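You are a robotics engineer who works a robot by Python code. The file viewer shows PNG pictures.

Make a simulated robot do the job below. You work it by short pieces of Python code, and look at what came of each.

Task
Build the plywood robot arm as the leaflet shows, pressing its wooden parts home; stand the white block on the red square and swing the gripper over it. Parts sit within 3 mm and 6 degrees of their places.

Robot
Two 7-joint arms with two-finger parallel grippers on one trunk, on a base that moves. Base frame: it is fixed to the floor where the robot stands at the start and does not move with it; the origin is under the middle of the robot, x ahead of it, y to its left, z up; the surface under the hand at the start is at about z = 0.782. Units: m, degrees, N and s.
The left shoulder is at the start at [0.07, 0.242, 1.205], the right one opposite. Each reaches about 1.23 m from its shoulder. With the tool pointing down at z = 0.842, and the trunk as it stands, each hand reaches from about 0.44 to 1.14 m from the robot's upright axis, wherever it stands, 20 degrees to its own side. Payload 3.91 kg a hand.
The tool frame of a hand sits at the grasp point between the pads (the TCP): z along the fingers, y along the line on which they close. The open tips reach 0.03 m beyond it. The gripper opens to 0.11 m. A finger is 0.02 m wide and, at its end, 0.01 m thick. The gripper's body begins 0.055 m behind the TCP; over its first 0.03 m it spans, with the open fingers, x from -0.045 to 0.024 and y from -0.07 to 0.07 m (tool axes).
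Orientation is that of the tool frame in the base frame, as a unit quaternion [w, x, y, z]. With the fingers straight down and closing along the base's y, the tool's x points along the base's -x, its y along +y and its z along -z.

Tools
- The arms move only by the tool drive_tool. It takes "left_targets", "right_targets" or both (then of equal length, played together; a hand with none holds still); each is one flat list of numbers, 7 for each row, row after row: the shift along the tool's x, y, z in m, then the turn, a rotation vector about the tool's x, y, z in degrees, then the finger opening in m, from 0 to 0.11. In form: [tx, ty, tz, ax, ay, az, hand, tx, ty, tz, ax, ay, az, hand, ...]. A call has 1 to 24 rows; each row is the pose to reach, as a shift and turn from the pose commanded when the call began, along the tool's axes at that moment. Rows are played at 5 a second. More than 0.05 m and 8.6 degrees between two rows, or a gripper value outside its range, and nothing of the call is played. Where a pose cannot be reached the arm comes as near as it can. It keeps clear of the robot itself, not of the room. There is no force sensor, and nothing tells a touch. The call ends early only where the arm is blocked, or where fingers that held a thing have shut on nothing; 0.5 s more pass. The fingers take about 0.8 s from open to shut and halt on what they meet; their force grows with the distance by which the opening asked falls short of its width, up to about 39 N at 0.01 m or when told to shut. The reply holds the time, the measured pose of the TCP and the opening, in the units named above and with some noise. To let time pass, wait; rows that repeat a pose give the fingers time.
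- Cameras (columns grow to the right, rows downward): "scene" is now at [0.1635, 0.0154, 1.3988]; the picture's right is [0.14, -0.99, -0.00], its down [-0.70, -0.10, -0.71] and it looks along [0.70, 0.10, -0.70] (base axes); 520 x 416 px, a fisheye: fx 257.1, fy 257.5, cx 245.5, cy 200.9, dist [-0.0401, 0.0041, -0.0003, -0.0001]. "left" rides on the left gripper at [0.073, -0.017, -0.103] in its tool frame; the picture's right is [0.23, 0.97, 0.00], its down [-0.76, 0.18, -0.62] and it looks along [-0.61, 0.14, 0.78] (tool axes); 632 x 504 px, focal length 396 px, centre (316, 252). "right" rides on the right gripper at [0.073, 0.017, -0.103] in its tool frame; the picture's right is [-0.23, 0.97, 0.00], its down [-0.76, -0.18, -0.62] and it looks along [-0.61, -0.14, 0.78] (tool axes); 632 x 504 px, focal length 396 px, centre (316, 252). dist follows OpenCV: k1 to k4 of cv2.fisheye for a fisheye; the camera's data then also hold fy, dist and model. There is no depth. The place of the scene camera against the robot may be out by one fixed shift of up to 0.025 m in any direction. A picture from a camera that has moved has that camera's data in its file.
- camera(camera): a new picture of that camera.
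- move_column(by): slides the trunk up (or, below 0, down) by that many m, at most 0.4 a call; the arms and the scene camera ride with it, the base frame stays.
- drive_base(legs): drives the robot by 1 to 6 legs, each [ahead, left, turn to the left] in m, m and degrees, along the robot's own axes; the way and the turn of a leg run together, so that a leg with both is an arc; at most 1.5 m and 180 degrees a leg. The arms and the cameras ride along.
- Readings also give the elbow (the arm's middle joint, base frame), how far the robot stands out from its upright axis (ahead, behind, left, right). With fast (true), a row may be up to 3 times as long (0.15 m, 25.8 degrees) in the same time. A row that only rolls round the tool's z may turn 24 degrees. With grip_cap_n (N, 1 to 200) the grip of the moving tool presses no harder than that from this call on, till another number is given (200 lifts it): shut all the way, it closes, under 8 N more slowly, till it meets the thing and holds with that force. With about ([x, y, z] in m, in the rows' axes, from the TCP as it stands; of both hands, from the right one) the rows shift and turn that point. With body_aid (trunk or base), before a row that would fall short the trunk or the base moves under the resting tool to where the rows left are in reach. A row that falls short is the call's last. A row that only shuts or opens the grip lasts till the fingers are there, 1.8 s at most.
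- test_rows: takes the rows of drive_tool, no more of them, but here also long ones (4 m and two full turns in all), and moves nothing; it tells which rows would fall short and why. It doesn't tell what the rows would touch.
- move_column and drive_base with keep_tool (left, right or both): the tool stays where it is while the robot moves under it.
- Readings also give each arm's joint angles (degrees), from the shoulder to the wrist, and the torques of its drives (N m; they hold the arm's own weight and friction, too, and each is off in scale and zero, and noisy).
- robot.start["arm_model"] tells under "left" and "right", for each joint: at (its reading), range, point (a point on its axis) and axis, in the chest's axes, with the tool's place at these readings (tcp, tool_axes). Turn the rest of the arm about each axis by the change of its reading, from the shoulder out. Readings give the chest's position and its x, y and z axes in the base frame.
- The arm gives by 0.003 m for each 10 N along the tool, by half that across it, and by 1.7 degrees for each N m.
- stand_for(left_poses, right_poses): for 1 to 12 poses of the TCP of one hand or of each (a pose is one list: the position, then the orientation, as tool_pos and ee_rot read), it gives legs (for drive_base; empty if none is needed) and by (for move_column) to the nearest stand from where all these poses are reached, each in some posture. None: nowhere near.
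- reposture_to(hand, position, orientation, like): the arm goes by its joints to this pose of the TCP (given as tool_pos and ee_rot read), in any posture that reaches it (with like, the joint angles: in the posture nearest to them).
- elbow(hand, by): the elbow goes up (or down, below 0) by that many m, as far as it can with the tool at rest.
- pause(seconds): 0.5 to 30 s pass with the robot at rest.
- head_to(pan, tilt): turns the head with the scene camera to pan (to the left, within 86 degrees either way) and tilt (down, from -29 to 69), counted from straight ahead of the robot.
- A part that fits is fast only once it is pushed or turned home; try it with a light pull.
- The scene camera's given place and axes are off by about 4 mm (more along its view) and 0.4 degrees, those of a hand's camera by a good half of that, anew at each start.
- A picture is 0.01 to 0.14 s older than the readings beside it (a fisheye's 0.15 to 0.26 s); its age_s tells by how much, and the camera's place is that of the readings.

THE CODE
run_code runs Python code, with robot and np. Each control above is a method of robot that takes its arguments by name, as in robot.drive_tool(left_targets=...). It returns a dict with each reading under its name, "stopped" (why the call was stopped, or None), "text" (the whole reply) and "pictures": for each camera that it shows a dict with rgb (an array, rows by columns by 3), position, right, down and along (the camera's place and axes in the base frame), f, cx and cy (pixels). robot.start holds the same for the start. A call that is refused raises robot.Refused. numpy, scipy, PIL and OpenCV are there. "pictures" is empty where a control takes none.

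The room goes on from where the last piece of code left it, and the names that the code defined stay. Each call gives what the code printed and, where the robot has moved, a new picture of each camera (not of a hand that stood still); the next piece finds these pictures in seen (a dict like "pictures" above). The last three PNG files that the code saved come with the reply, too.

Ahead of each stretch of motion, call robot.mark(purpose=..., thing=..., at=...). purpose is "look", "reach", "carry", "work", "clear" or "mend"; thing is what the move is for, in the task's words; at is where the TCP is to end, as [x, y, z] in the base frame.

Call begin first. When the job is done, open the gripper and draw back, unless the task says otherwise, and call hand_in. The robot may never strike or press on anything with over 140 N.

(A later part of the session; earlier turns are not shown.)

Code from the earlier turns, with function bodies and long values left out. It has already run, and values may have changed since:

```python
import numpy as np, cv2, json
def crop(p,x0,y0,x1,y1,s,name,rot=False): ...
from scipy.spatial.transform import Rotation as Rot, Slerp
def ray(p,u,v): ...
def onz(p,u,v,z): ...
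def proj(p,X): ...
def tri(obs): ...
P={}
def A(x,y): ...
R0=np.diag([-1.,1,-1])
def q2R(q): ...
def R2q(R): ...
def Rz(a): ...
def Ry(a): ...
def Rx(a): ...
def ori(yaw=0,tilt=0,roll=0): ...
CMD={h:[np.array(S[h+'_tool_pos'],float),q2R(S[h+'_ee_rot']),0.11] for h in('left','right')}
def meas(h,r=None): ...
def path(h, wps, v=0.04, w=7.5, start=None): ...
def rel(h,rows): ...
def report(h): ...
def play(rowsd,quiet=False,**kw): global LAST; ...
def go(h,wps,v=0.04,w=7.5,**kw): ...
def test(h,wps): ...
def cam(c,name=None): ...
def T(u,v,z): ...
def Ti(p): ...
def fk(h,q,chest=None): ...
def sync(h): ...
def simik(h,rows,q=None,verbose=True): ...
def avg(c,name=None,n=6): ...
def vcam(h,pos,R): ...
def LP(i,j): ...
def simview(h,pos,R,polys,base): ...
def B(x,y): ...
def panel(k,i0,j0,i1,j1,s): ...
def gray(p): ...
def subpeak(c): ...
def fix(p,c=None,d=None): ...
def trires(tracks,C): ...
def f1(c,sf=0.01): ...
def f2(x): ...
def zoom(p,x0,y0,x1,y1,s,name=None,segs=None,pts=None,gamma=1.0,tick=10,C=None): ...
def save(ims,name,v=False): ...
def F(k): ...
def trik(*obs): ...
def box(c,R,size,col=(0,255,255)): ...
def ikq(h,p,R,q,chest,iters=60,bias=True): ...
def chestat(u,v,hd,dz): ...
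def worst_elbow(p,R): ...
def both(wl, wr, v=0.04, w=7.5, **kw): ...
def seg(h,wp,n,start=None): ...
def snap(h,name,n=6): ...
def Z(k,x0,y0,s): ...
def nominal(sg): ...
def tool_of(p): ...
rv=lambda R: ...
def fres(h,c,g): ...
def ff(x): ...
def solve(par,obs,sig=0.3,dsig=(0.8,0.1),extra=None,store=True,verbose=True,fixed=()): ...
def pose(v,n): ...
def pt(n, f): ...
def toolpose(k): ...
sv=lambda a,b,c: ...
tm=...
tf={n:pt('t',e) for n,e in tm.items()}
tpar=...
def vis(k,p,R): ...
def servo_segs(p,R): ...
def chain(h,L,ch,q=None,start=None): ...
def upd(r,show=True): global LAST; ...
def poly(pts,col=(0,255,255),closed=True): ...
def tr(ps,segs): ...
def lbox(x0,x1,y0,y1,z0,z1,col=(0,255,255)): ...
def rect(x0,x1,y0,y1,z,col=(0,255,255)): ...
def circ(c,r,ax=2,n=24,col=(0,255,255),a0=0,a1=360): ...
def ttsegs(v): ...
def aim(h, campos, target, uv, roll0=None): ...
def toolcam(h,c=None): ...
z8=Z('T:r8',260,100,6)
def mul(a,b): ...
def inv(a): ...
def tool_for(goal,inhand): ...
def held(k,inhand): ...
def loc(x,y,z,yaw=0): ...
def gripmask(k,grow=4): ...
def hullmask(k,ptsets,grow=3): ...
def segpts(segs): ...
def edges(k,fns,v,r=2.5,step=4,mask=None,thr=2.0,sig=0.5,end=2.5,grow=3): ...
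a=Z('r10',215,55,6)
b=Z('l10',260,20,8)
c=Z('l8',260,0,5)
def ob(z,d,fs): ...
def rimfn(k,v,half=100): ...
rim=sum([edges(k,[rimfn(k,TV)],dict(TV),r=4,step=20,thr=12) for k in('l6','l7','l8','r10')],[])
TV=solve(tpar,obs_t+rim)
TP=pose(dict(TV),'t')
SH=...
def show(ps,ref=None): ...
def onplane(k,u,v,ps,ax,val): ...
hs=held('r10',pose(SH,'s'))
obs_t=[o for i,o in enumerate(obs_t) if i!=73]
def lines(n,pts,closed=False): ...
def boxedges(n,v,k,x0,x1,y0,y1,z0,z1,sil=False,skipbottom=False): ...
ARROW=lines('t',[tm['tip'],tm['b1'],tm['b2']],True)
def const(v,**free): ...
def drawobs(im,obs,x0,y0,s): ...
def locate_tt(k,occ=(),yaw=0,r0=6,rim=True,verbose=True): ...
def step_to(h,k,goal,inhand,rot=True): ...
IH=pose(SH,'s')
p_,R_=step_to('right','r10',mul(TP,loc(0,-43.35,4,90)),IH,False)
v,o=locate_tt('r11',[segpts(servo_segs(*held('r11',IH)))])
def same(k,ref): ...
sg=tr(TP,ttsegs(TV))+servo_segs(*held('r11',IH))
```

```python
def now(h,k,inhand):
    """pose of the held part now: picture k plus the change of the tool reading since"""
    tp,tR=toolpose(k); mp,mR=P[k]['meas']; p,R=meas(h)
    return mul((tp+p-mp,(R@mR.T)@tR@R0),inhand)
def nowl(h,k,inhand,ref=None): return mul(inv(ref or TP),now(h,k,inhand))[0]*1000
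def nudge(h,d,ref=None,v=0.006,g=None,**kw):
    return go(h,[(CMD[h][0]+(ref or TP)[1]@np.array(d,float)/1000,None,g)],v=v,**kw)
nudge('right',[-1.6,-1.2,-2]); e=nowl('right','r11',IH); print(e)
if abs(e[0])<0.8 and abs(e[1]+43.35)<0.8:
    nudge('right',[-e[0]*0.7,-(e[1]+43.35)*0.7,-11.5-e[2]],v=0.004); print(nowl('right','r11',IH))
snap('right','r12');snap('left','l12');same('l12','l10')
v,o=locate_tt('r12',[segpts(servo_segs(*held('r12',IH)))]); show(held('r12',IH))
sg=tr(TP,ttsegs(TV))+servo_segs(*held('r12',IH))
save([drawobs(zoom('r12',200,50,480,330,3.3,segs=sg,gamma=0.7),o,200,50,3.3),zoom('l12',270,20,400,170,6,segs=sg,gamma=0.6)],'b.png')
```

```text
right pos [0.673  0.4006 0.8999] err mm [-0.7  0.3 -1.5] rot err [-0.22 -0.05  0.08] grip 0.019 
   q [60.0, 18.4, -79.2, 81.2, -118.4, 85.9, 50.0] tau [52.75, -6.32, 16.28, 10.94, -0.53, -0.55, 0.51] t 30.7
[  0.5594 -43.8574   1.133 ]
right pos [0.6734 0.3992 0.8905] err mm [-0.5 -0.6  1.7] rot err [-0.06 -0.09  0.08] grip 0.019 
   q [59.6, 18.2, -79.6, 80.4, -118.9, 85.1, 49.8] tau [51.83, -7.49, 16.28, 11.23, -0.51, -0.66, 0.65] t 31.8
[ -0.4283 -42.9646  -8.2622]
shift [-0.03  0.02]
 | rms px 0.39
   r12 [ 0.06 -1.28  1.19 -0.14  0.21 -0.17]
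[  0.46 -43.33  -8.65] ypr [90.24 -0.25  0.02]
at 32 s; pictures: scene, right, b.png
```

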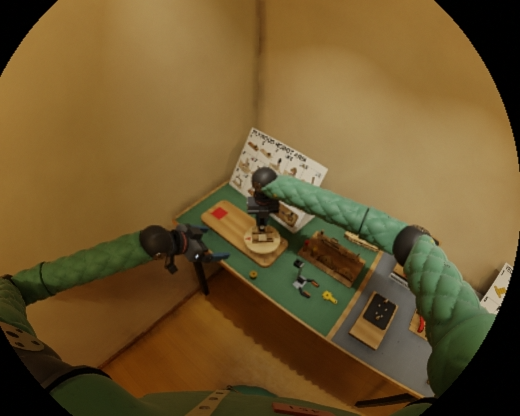

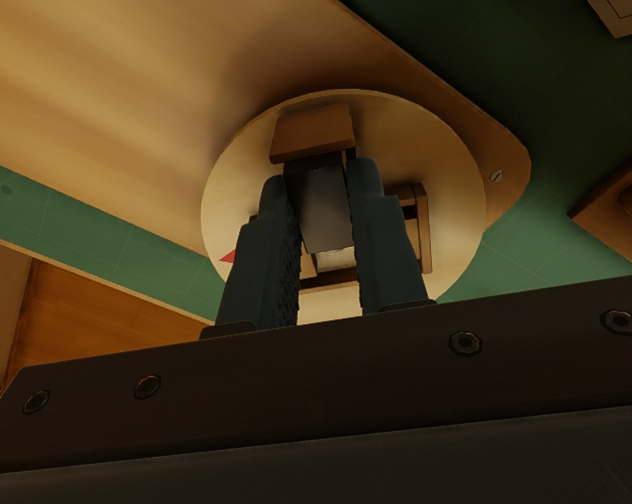

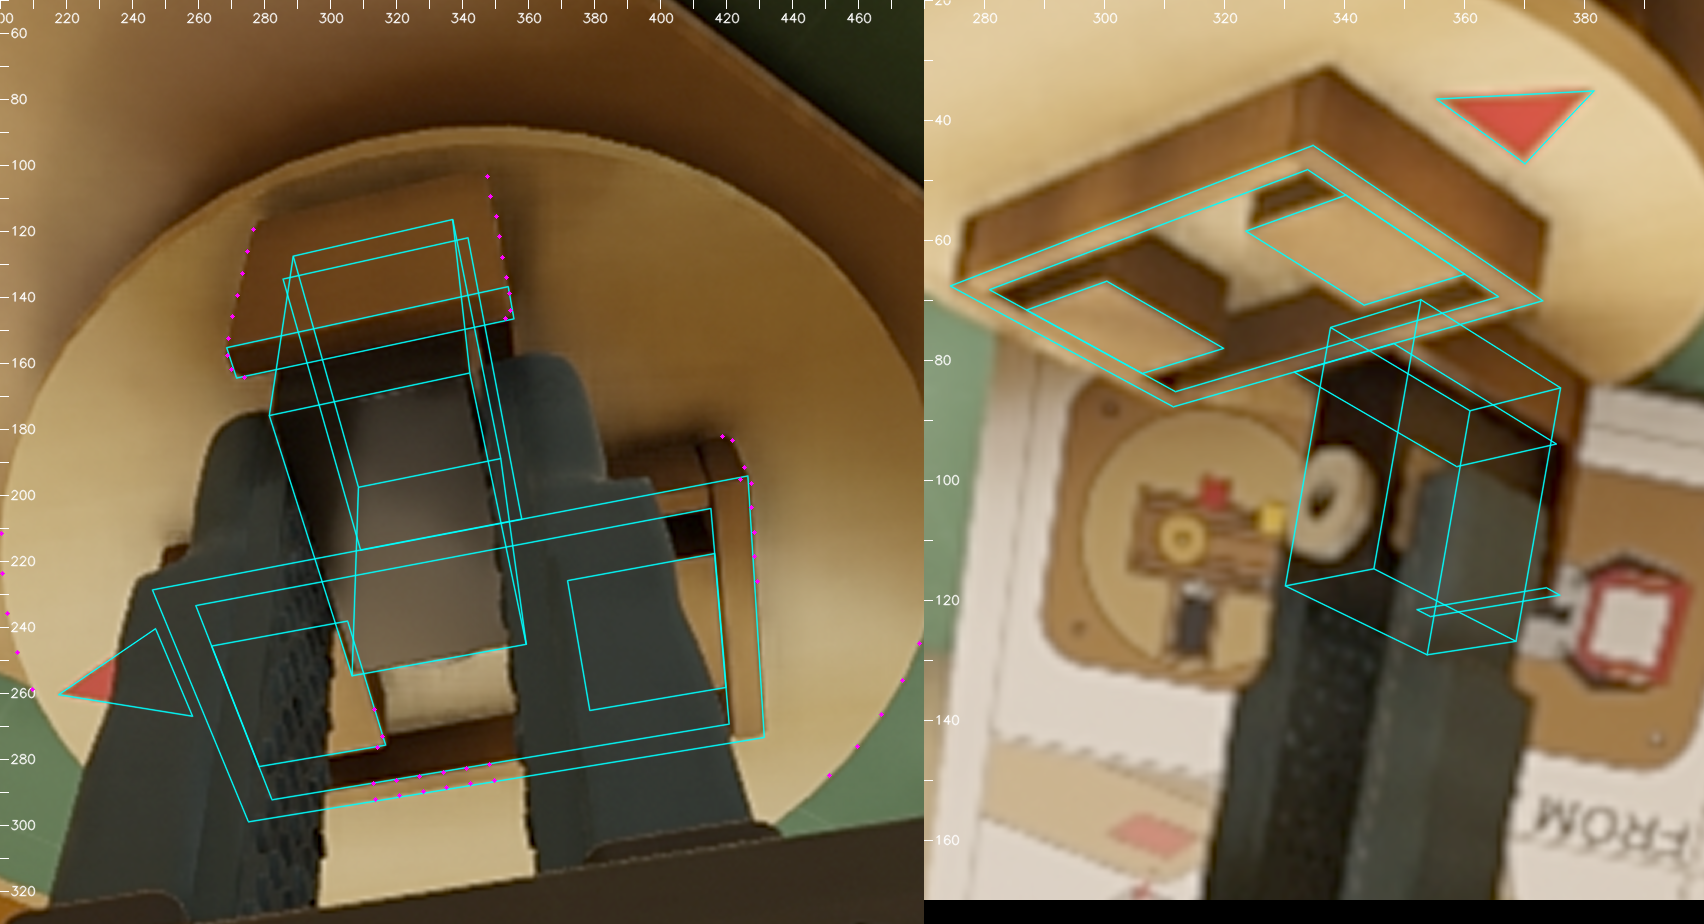

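```python
nudge('right',[0,0,-6],v=0.003); print(nowl('right','r12',IH))
snap('right','r13');snap('left','l13');same('l13','l10')
v,o=locate_tt('r13',[segpts(servo_segs(*held('r13',IH)))]); show(held('r13',IH))
sg=tr(TP,ttsegs(TV))+servo_segs(*held('r13',IH))
save([drawobs(zoom('r13',200,50,480,330,3.3,segs=sg,gamma=0.7),o,200,50,3.3),zoom('l13',270,20,400,170,6,segs=sg,gamma=0.6)],'b.png')
```

```text
right pos [0.6721 0.3998 0.887 ] err mm [-1.8  0.   4.2] rot err [-0.28  0.05  0.08] grip 0.019 
   q [59.4, 18.0, -79.6, 79.7, -118.8, 84.9, 49.3] tau [46.13, -5.39, 12.55, 8.22, -1.13, -1.21, 0.63] t 32.4
[  1.8997 -42.9945 -12.162 ]
shift [ 0.31 -0.5 ]
 | rms px 0.39
  large: [(15, 'r13', 425.0, 199.7, [-1.1])]
   r13 [-1.14 -1.84  0.34 -0.14  0.15 -0.17]
[  0.15 -43.37 -11.68] ypr [90.29 -0.4  -0.09]
at 32 s; pictures: scene, b.png
```

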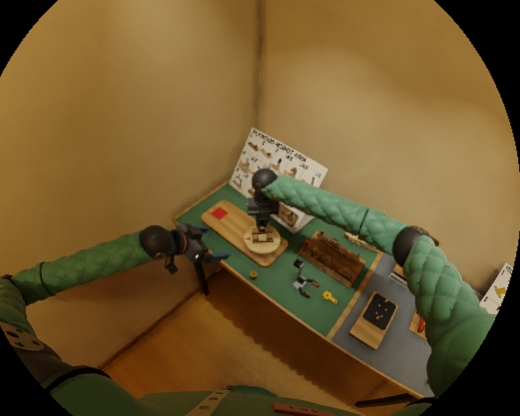

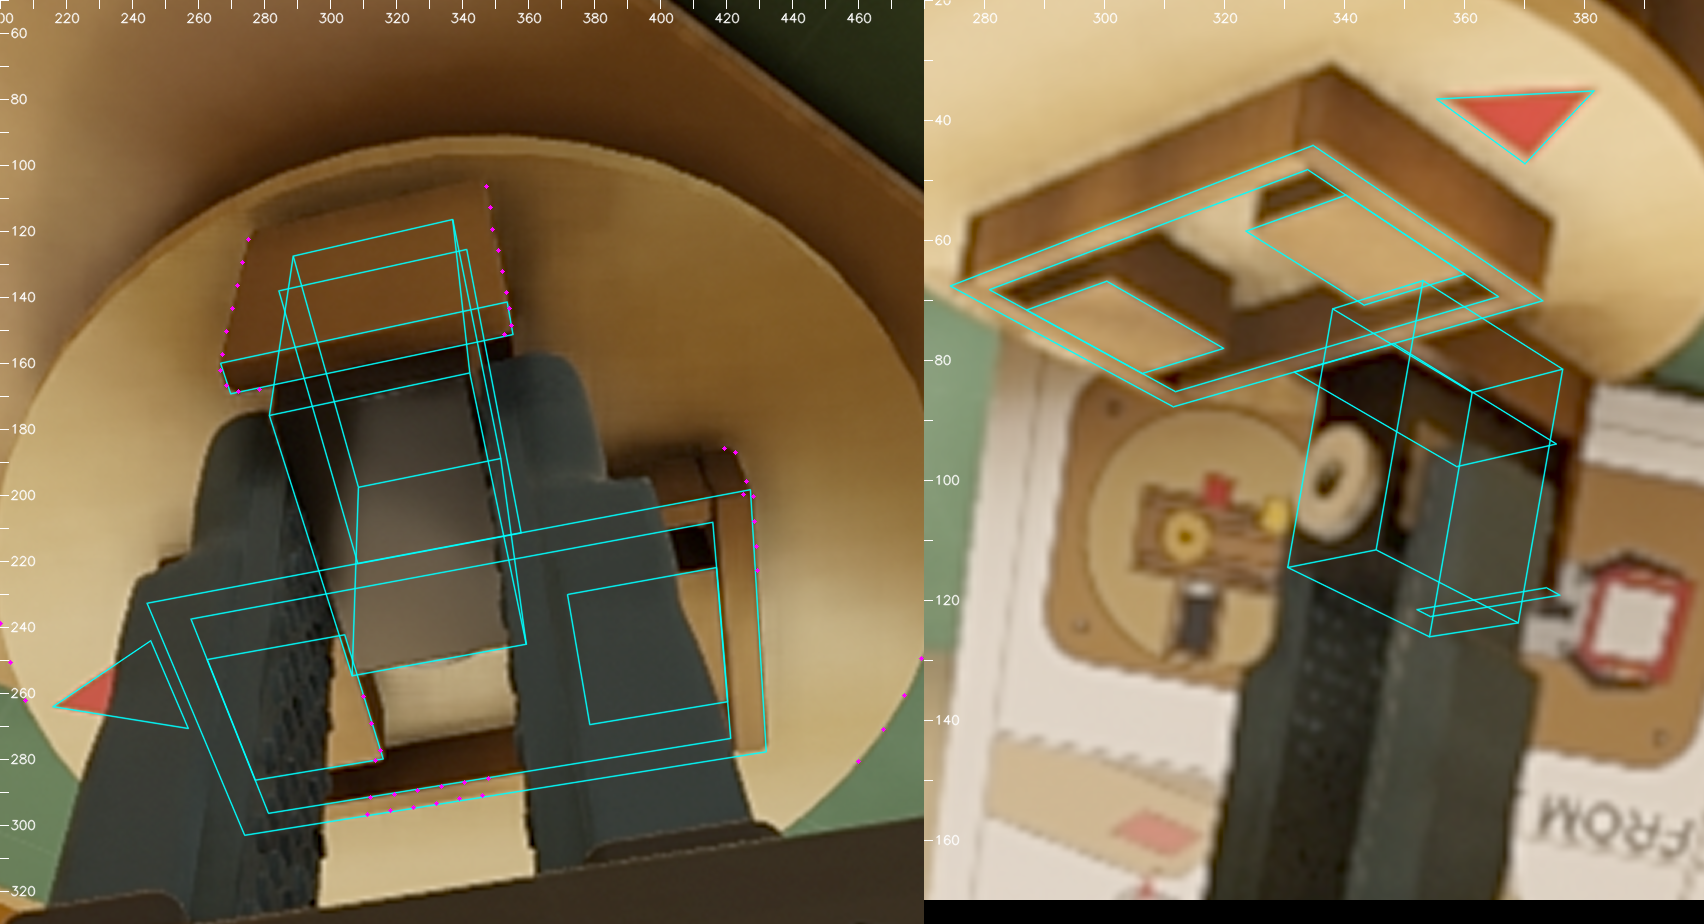

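```python
SERVO=loc(0.1,-43.4,-11.3,90)
robot.mark(purpose='clear',thing='black servo',at=[float(x) for x in CMD['right'][0]+[0,0,0.06]])
c=CMD['right'][0]
go('right',[(c+[0,0,0.002],None,0.034),(None,None,None),(None,None,None),(c+[0,0,0.06],None,None)],v=0.03)
robot.mark(purpose='reach',thing='first side plate',at=[0.784,0.141,0.87])
go('right',[([0.765,0.225,0.96],ori(-108),0.06)])
snap('right','r14')
go('right',[([0.784,0.141,0.915],ori(-73.7),0.04)])
snap('right','r15');snap('left','l15')
zoom('r14',100,0,632,330,3,'a.png',gamma=0.7);zoom('r15',200,0,632,330,3.5,'b.png',gamma=0.7);zoom('l15',0,0,260,130,6,'c.png',gamma=0.6);
```

```text
right pos [0.6723 0.4013 0.9455] err mm [-1.6  1.5  2.7] rot err [ 0.15 -0.23  0.18] grip 0.0337 
   q [62.1, 19.2, -78.2, 84.0, -117.0, 88.6, 51.3] tau [52.99, -6.32, 17.07, 11.48, -0.31, -0.24, 0.68] t 33.8
right pos [0.7625 0.2283 0.9606] err mm [-2.5  3.3  0.6] rot err [-0.09 -0.07  0.02] grip 0.0602 
   q [60.0, 39.5, -77.9, 103.0, -114.4, 87.5, 40.1] tau [45.92, 0.28, 17.33, 10.81, -0.24, -0.25, 0.58] t 35.4
right pos [0.7818 0.1429 0.9186] err mm [-2.2  1.9  3.6] rot err [ 0.02 -0.16  0.21] grip 0.0407 
   q [58.6, 48.1, -83.0, 108.7, -115.7, 80.9, 5.4] tau [40.96, 4.44, 16.18, 10.55, -0.12, -0.21, 0.6] t 36.8
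at 37 s; pictures: scene, right, a.png, b.png, c.png
```

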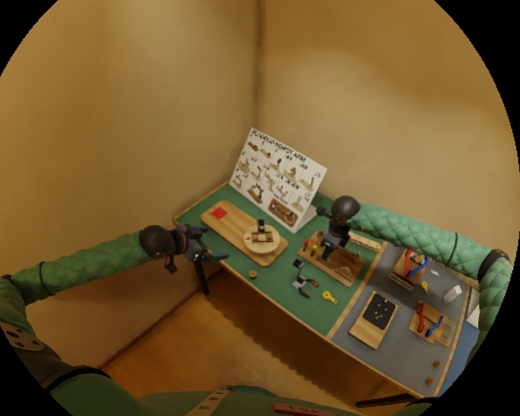

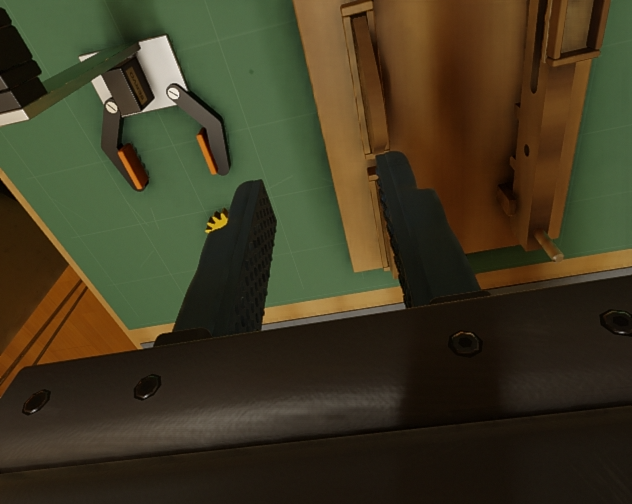

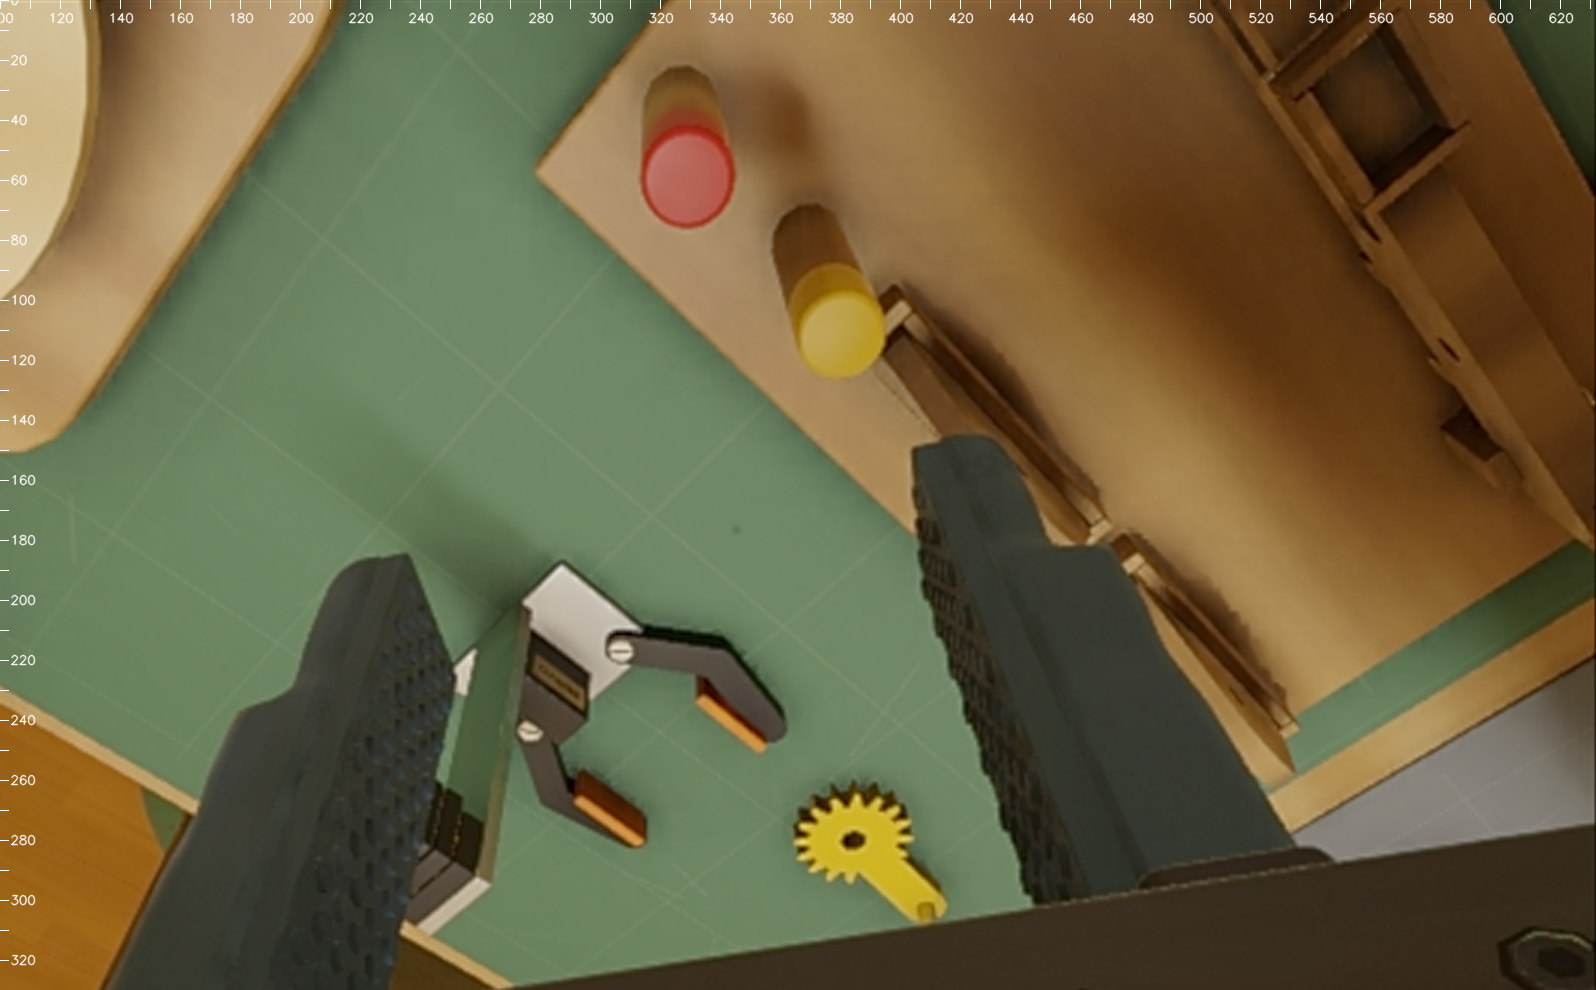

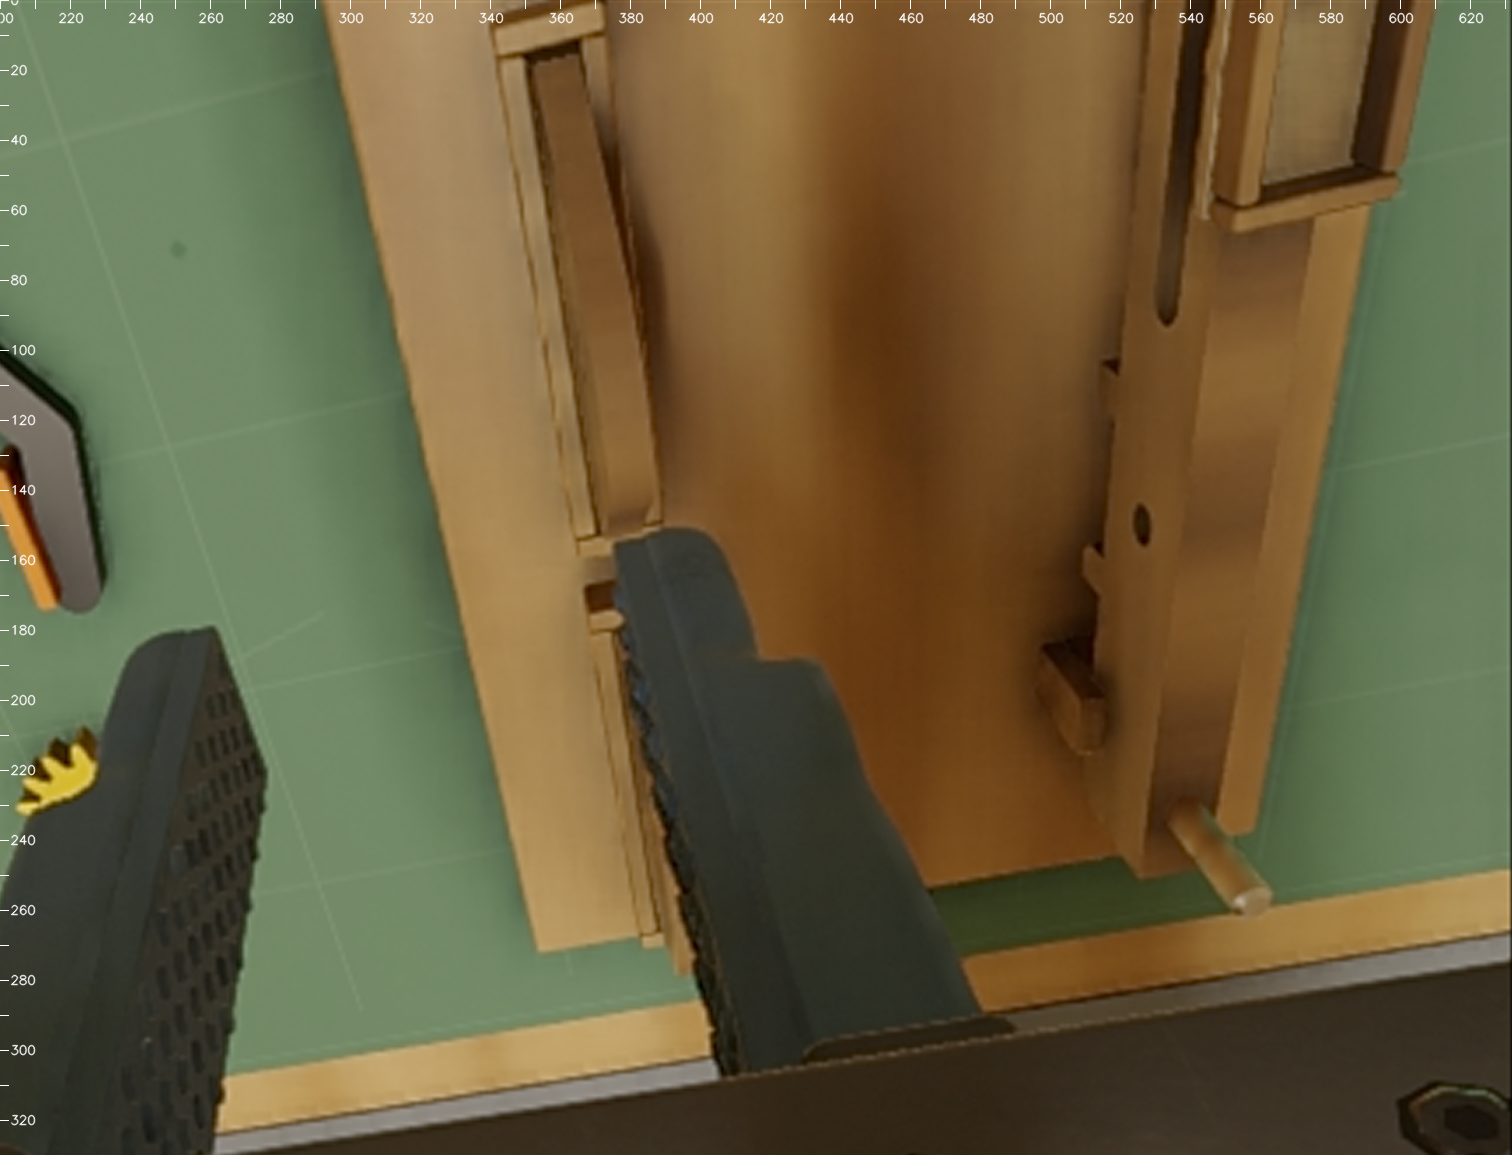

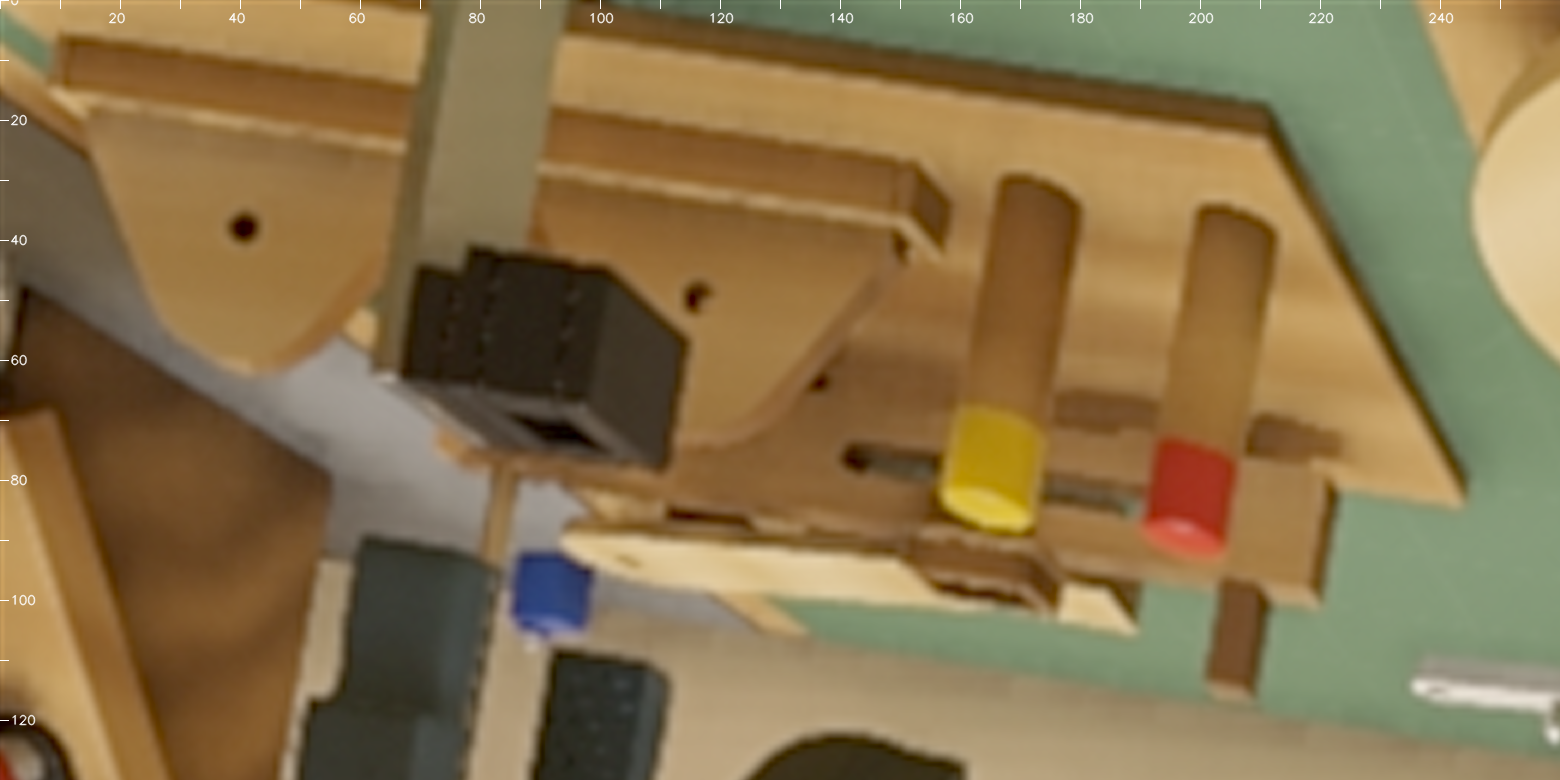

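```python
km=dict(FL='(0,0,0)',FR='(0,-kw,0)',BR='(kd,-kw,0)',BL='(kd,0,0)')
for i in(1,2):
    for e,se in(('L',1),('R',-1)):
        for f_,sf in(('f',-1),('b',1)):
            km[f'{i}{e}{f_}']=f'(hx+{sf}*hw,hy{i}+{se}*hl,hh)'; km[f'{i}{e}{f_}0']=f'(hx+{sf}*hw,hy{i}+{se}*hl,0)'
kf={n:pt('k',e) for n,e in km.items()}
z14=Z('r14',100,0,3);z15=Z('r15',200,0,3.5);z9=Z('r9',0,0,2.5);y15=Z('l15',0,0,6)
obs_k=ob(z14,{'FL':(535,173),'1Lb':(908,300),'1Lb0':(899,281),'1Rb':(1115,525),'2Lb':(1137,552),'2Lb0':(1128,532),'2Rb':(1298,728)},kf)+ob(z15,{'FR':(538,953),'BR':(1253,831),'1Lf':(492,27),'1Lb':(603,2),'1Rf':(579,557),'2Lf':(588,615),'2Lf0':(584,587),'2Rf':(642,948)},kf)+ob(z9,{'FR':(644,473),'BR':(1052,511),'1Rf':(722,208),'1Rb':(773,213),'2Lf':(718,247),'2Lb':(770,251)},kf)+ob(y15,{'FL':(1265,138),'BL':(1463,507),'1Lf':(913,219),'1Lf0':(917,161),'2Rf':(50,84),'2Rf0':(57,31)},kf)
obs_k+=[(*z14(688,180),pt('k','(rx_,ry_,rz_)')),(*y15(1184,537),pt('k','(rx_,ry_,rz_)')),(*z14(841,333),pt('k','(yx,yy,yz)')),(*y15(987,509),pt('k','(yx,yy,yz)'))]
v,o=locate_tt('l15',[segpts(servo_segs(*mul(TP,SERVO)))],rim=False)
kpar=dict(kx=(735,20),ky=(250,20),kz=(790,10),kyaw=(16.3,3),kw=(240,20),kd=(150,20),hx=(25,20),hw=(7,3),hy1=(-120,20),hy2=(-200,20),hl=(38,5),hh=(10,4),rx_=(25,20),ry_=(-20,20),rz_=(70,20),yx=(25,20),yy=(-55,20),yz=(70,20))
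KV=solve({**const(TV),**kpar},obs_k+o); KV={n:KV[n] for n in kpar}; KP=pose(dict(KV),'k')
for i,L in((1,[(697,297),(893,255),(830,335),(745,425),(700,437)]),(2,[(244,228),(88,150),(160,325),(200,362),(250,372),(300,340),(375,250)])):
    for xy in L: print(i,onplane(*y15(*xy),KP,0,KV['hx']-3)-[0,KV[f'hy{i}'],0])
print(onplane(*z15(533,63),KP,2,14)-[KV['hx'],KV['hy1'],0],onplane(*z15(581,53),KP,2,14)-[KV['hx'],KV['hy1'],0],onplane(*z15(607,490),KP,2,57)-[KV['hx'],KV['hy1'],0],onplane(*z15(656,480),KP,2,57)-[KV['hx'],KV['hy1'],0])
print(toolpose('r15')[0],mul(KP,loc(KV['hx'],KV['hy1'],0))[0])
```

```text
| rms px 0.30
  large: [(56, 'l15', 325.6, 52.5, [-1.1])]
   l15 [-0.4  -0.76  2.8   0.37  0.2  -0.04]
kx=746.25±0.60, ky=254.04±0.34, kz=790.53±0.49, kyaw=16.13±0.08, kw=246.73±0.57, kd=148.17±0.45, hx=29.70±0.20, hw=7.42±0.07, hy1=-111.89±0.31, hy2=-201.38±0.45, hl=39.27±0.11, hh=10.60±0.27, rx_=29.06±0.25, ry_=-14.05±0.24, rz_=58.97±0.43, yx=29.55±0.26, yy=-51.23±0.31, yz=59.01±0.42 | rms px 0.36
  large: [(4, 'r14', 479.0, 184.0, [1.0, 0.2]), (30, 'l15', 164.5, 84.8, [1.0, -0.1]), (87, 'l15', 325.6, 52.5, [-1.1])]
   l15 [ 0.34 -0.3   1.97  0.24  0.12 -0.02]
   r14 [-1.25  0.41  1.05  0.01  0.07  0.15]
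   r15 [ 0.03 -0.97 -0.03 -0.01 -0.01 -0.16]
   r9 [ 0.77 -0.39 -0.41 -0.03 -0.01 -0.09]
1 [26.7045 -0.7174 29.5224]
1 [26.7045 35.0753 16.3644]
1 [26.7045 25.7622 32.8072]
1 [26.7045 12.5744 51.7585]
1 [26.7045  4.4127 55.2494]
2 [26.7045 -0.6752 29.4425]
2 [ 26.7045 -33.7252  19.2673]
2 [ 26.7045 -13.8331  49.9286]
2 [26.7045 -4.8082 55.6808]
2 [26.7045  5.2503 56.1029]
2 [26.7045 13.8997 48.7092]
2 [26.7045 25.4552 29.846 ]
[-3.0515 34.7117 14.    ] [ 3.4007 34.4339 14.    ] [-3.8002 -8.0178 57.    ] [ 2.4998 -8.086  57.    ]
[0.7812 0.1419 0.9177] [0.8059 0.1548 0.7905]
at 37 s; pictures: none, as the robot has not moved
```

```python
def plateprof(hl=34.3,hs=17,H=57,r=16,n=10):
    c=np.array([0,H-r]); s_=np.array([hl,hs]); d=s_-c; a=np.arctan2(d[1],d[0])+np.arccos(r/np.linalg.norm(d))
    t=np.linspace(a,np.pi-a,n); return np.array([(hl,0),(hl,hs)]+list(zip(r*np.cos(t),H-r+r*np.sin(t)))+[(-hl,hs),(-hl,0)])
def plate3(y,**kw):
    q=plateprof(**kw); return np.c_[q[:,0],np.full(len(q),y),q[:,1]]
def platesegs(): return poly(plate3(3))+poly(plate3(-3))+poly(circ((0,3,30),3,1,12))+poly(circ((0,-3,30),3,1,12))+[(plate3(3)[i],plate3(-3)[i]) for i in(0,1,-1,-2)]
def locate_rack(k,occ=(),verbose=True):
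    m=hullmask(k,list(occ)+[segpts(tr(KP,lbox(100,150,-240,-10,0,55)))])
    for r_ in(7,3,1.5):
        o=edges(k,lines('k',[km[n] for n in('BL','FL','FR','BR')],True),dict(KV),r=r_,step=10,mask=m,thr=10,sig=0.4)
        if r_<4: o+=edges(k,lines('k',[km['1Lb'],km['1Lf']])+lines('k',[km['2Lb'],km['2Lf']])+lines('k',[km['1Lb0'],km['1Lf0']])+lines('k',[km['2Lb0'],km['2Lf0']]),dict(KV),r=r_,step=4,mask=m,thr=6,sig=0.4)
        solve(const(KV),o,dsig=(1.2,0.12),verbose=verbose and r_<2)
    return o
PL1=mul(KP,loc(KV['hx']-0.5,KV['hy1']-0.2,0,-90))
IHp=loc(0,0,-72)
pg,Rg=step_to('right','r15',PL1,IHp)
robot.mark(purpose='reach',thing='first side plate',at=[float(x) for x in pg])
go('right',[(pg+[0,0,0.028],Rg,0.028,0.03),(pg,Rg,0.024,0.014)])
snap('right','r16'); o=locate_rack('r16'); show(held('r16',IHp),PL1)
save([drawobs(zoom('r16',150,0,560,340,3.3,segs=tr(PL1,platesegs()),gamma=0.7),o,150,0,3.3)],'a.png')
```

```text
right pos [0.8058 0.1547 0.8616] err mm [-2.5  1.1  1.7] rot err [-0.23 -0.24  0.22] grip 0.0241 
   q [57.1, 46.1, -84.8, 101.7, -116.8, 76.7, 1.8] tau [41.72, 4.7, 15.93, 10.71, -0.22, -0.45, 0.65] t 38.5
 | rms px 0.27
   r16 [ 0.52  0.74 -0.24 -0.3  -0.08 -0.07]
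[ 1.14 -0.92 -1.58] ypr [ 0.23 -0.55  0.02]
at 39 s; pictures: scene, right, a.png
```

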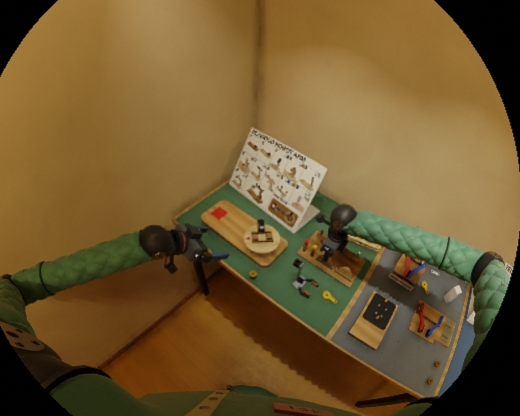

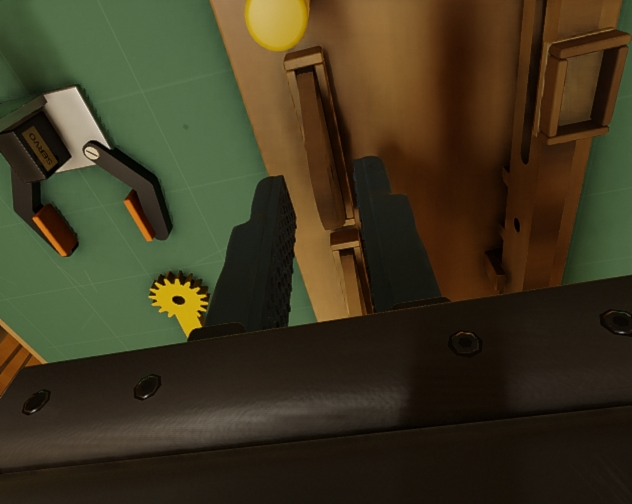

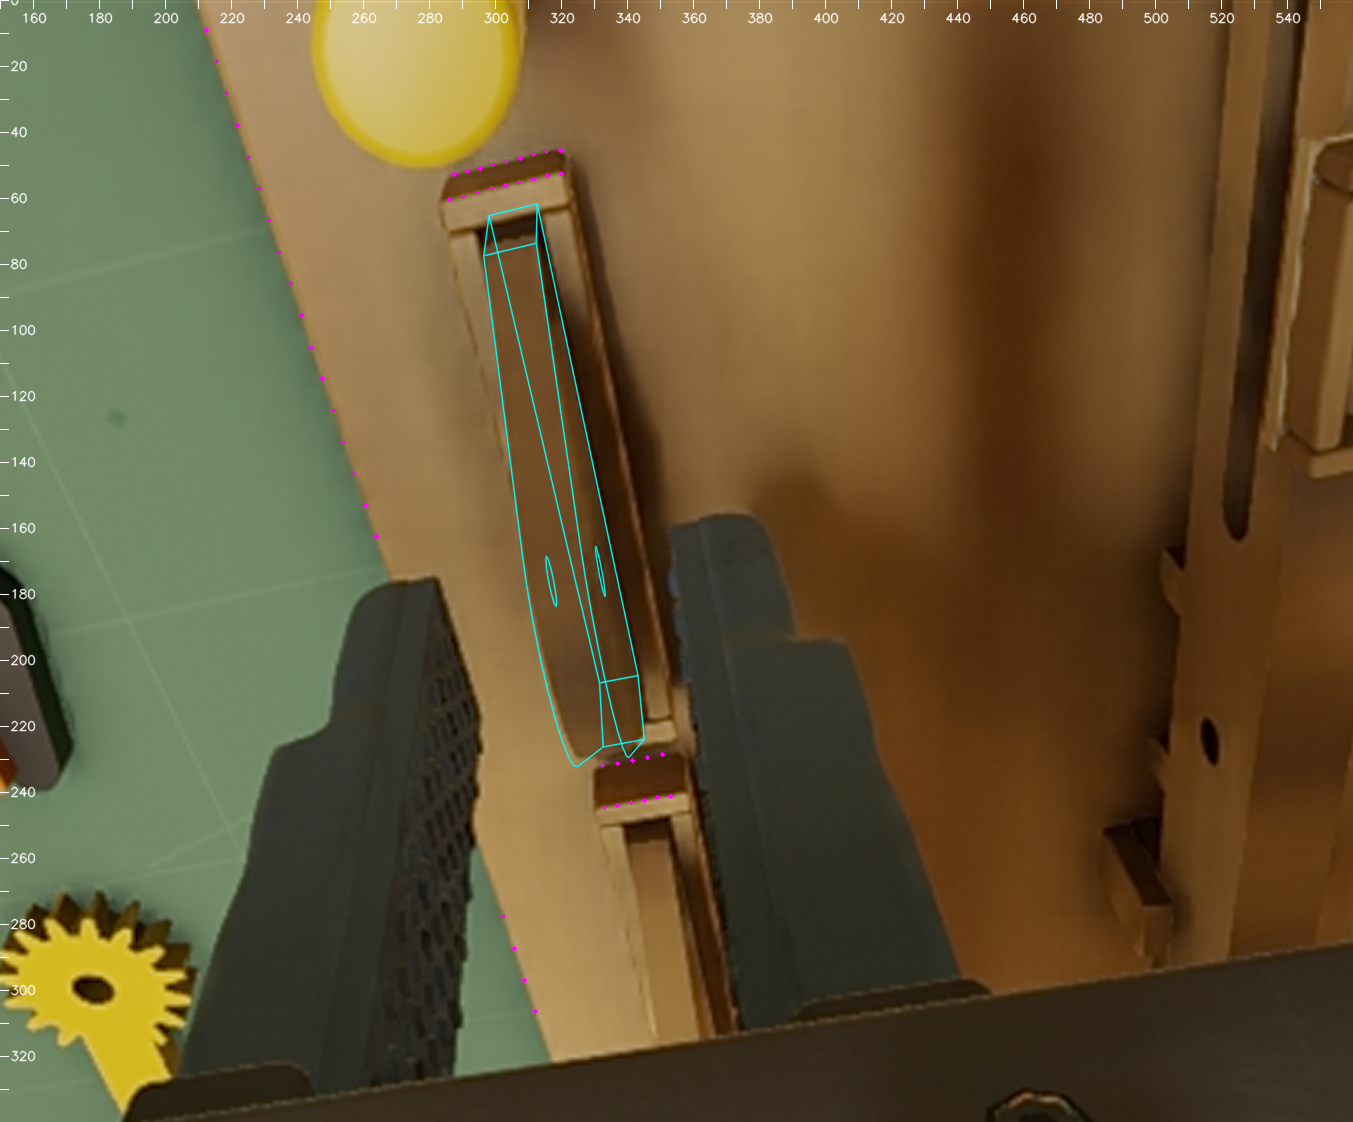

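```python
c=CMD['right'][0]+PL1[1]@np.array([-0.5,0.9,2.3])/1000
go('right',[(c,None,0.018),(None,None,0.0)])
snap('right','r17'); o=locate_rack('r17',[segpts(tr(PL1,platesegs()))]); show(held('r17',IHp),PL1)
robot.mark(purpose='carry',thing='first side plate',at=[float(x) for x in mul(TP,loc(0,-15.3,61))[0]])
go('right',[(c+[0,0,0.015],None,None,0.008),(c+[0,0,0.075],None,None,0.03)])
snap('right','r18');snap('left','l18')
tp,tR=toolpose('r17'); IH=mul(inv((tp,tR@R0)),PL1); show(IH,loc(0,0,0))
v,o=locate_tt('l18',[segpts(servo_segs(*mul(TP,SERVO)))],rim=False)
sg=tr(held('r18',IH),platesegs())
save([zoom('r18',270,40,380,260,5,gamma=0.6),zoom('r18',270,40,380,260,5,segs=sg,gamma=0.6),zoom('l18',40,70,180,190,5,segs=sg,gamma=0.6)],'a.png')
```

```text
right pos [0.8064 0.1548 0.8639] err mm [-2.6  0.4  1.7] rot err [-0.23 -0.24  0.22] grip 0.0047 
   q [57.2, 46.2, -84.8, 101.8, -116.6, 76.8, 1.8] tau [41.92, 4.8, 16.06, 10.87, -0.28, -0.36, 0.69] t 39.2
 | rms px 0.28
   r17 [-1.21 -0.18 -0.73 -0.17 -0.   -0.01]
[ 1.89 -0.71 -1.49] ypr [ 0.21 -0.43 -0.07]
right pos [0.8056 0.156  0.9404] err mm [-3.4  1.6  3.2] rot err [-0.23 -0.24  0.22] grip 0.0047 
   q [60.7, 48.0, -82.3, 106.8, -113.1, 82.1, 3.1] tau [42.57, 3.64, 16.21, 10.13, -0.19, -0.2, 0.68] t 41.1
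[ -1.87   0.72 -70.5 ] ypr [-0.21  0.43  0.07]
 | rms px 0.31
  large: [(54, 'l18', 336.2, 32.0, [1.2])]
   l18 [-0.26 -0.28  2.59  0.35  0.18 -0.09]
at 41 s; pictures: scene, right, a.png
```

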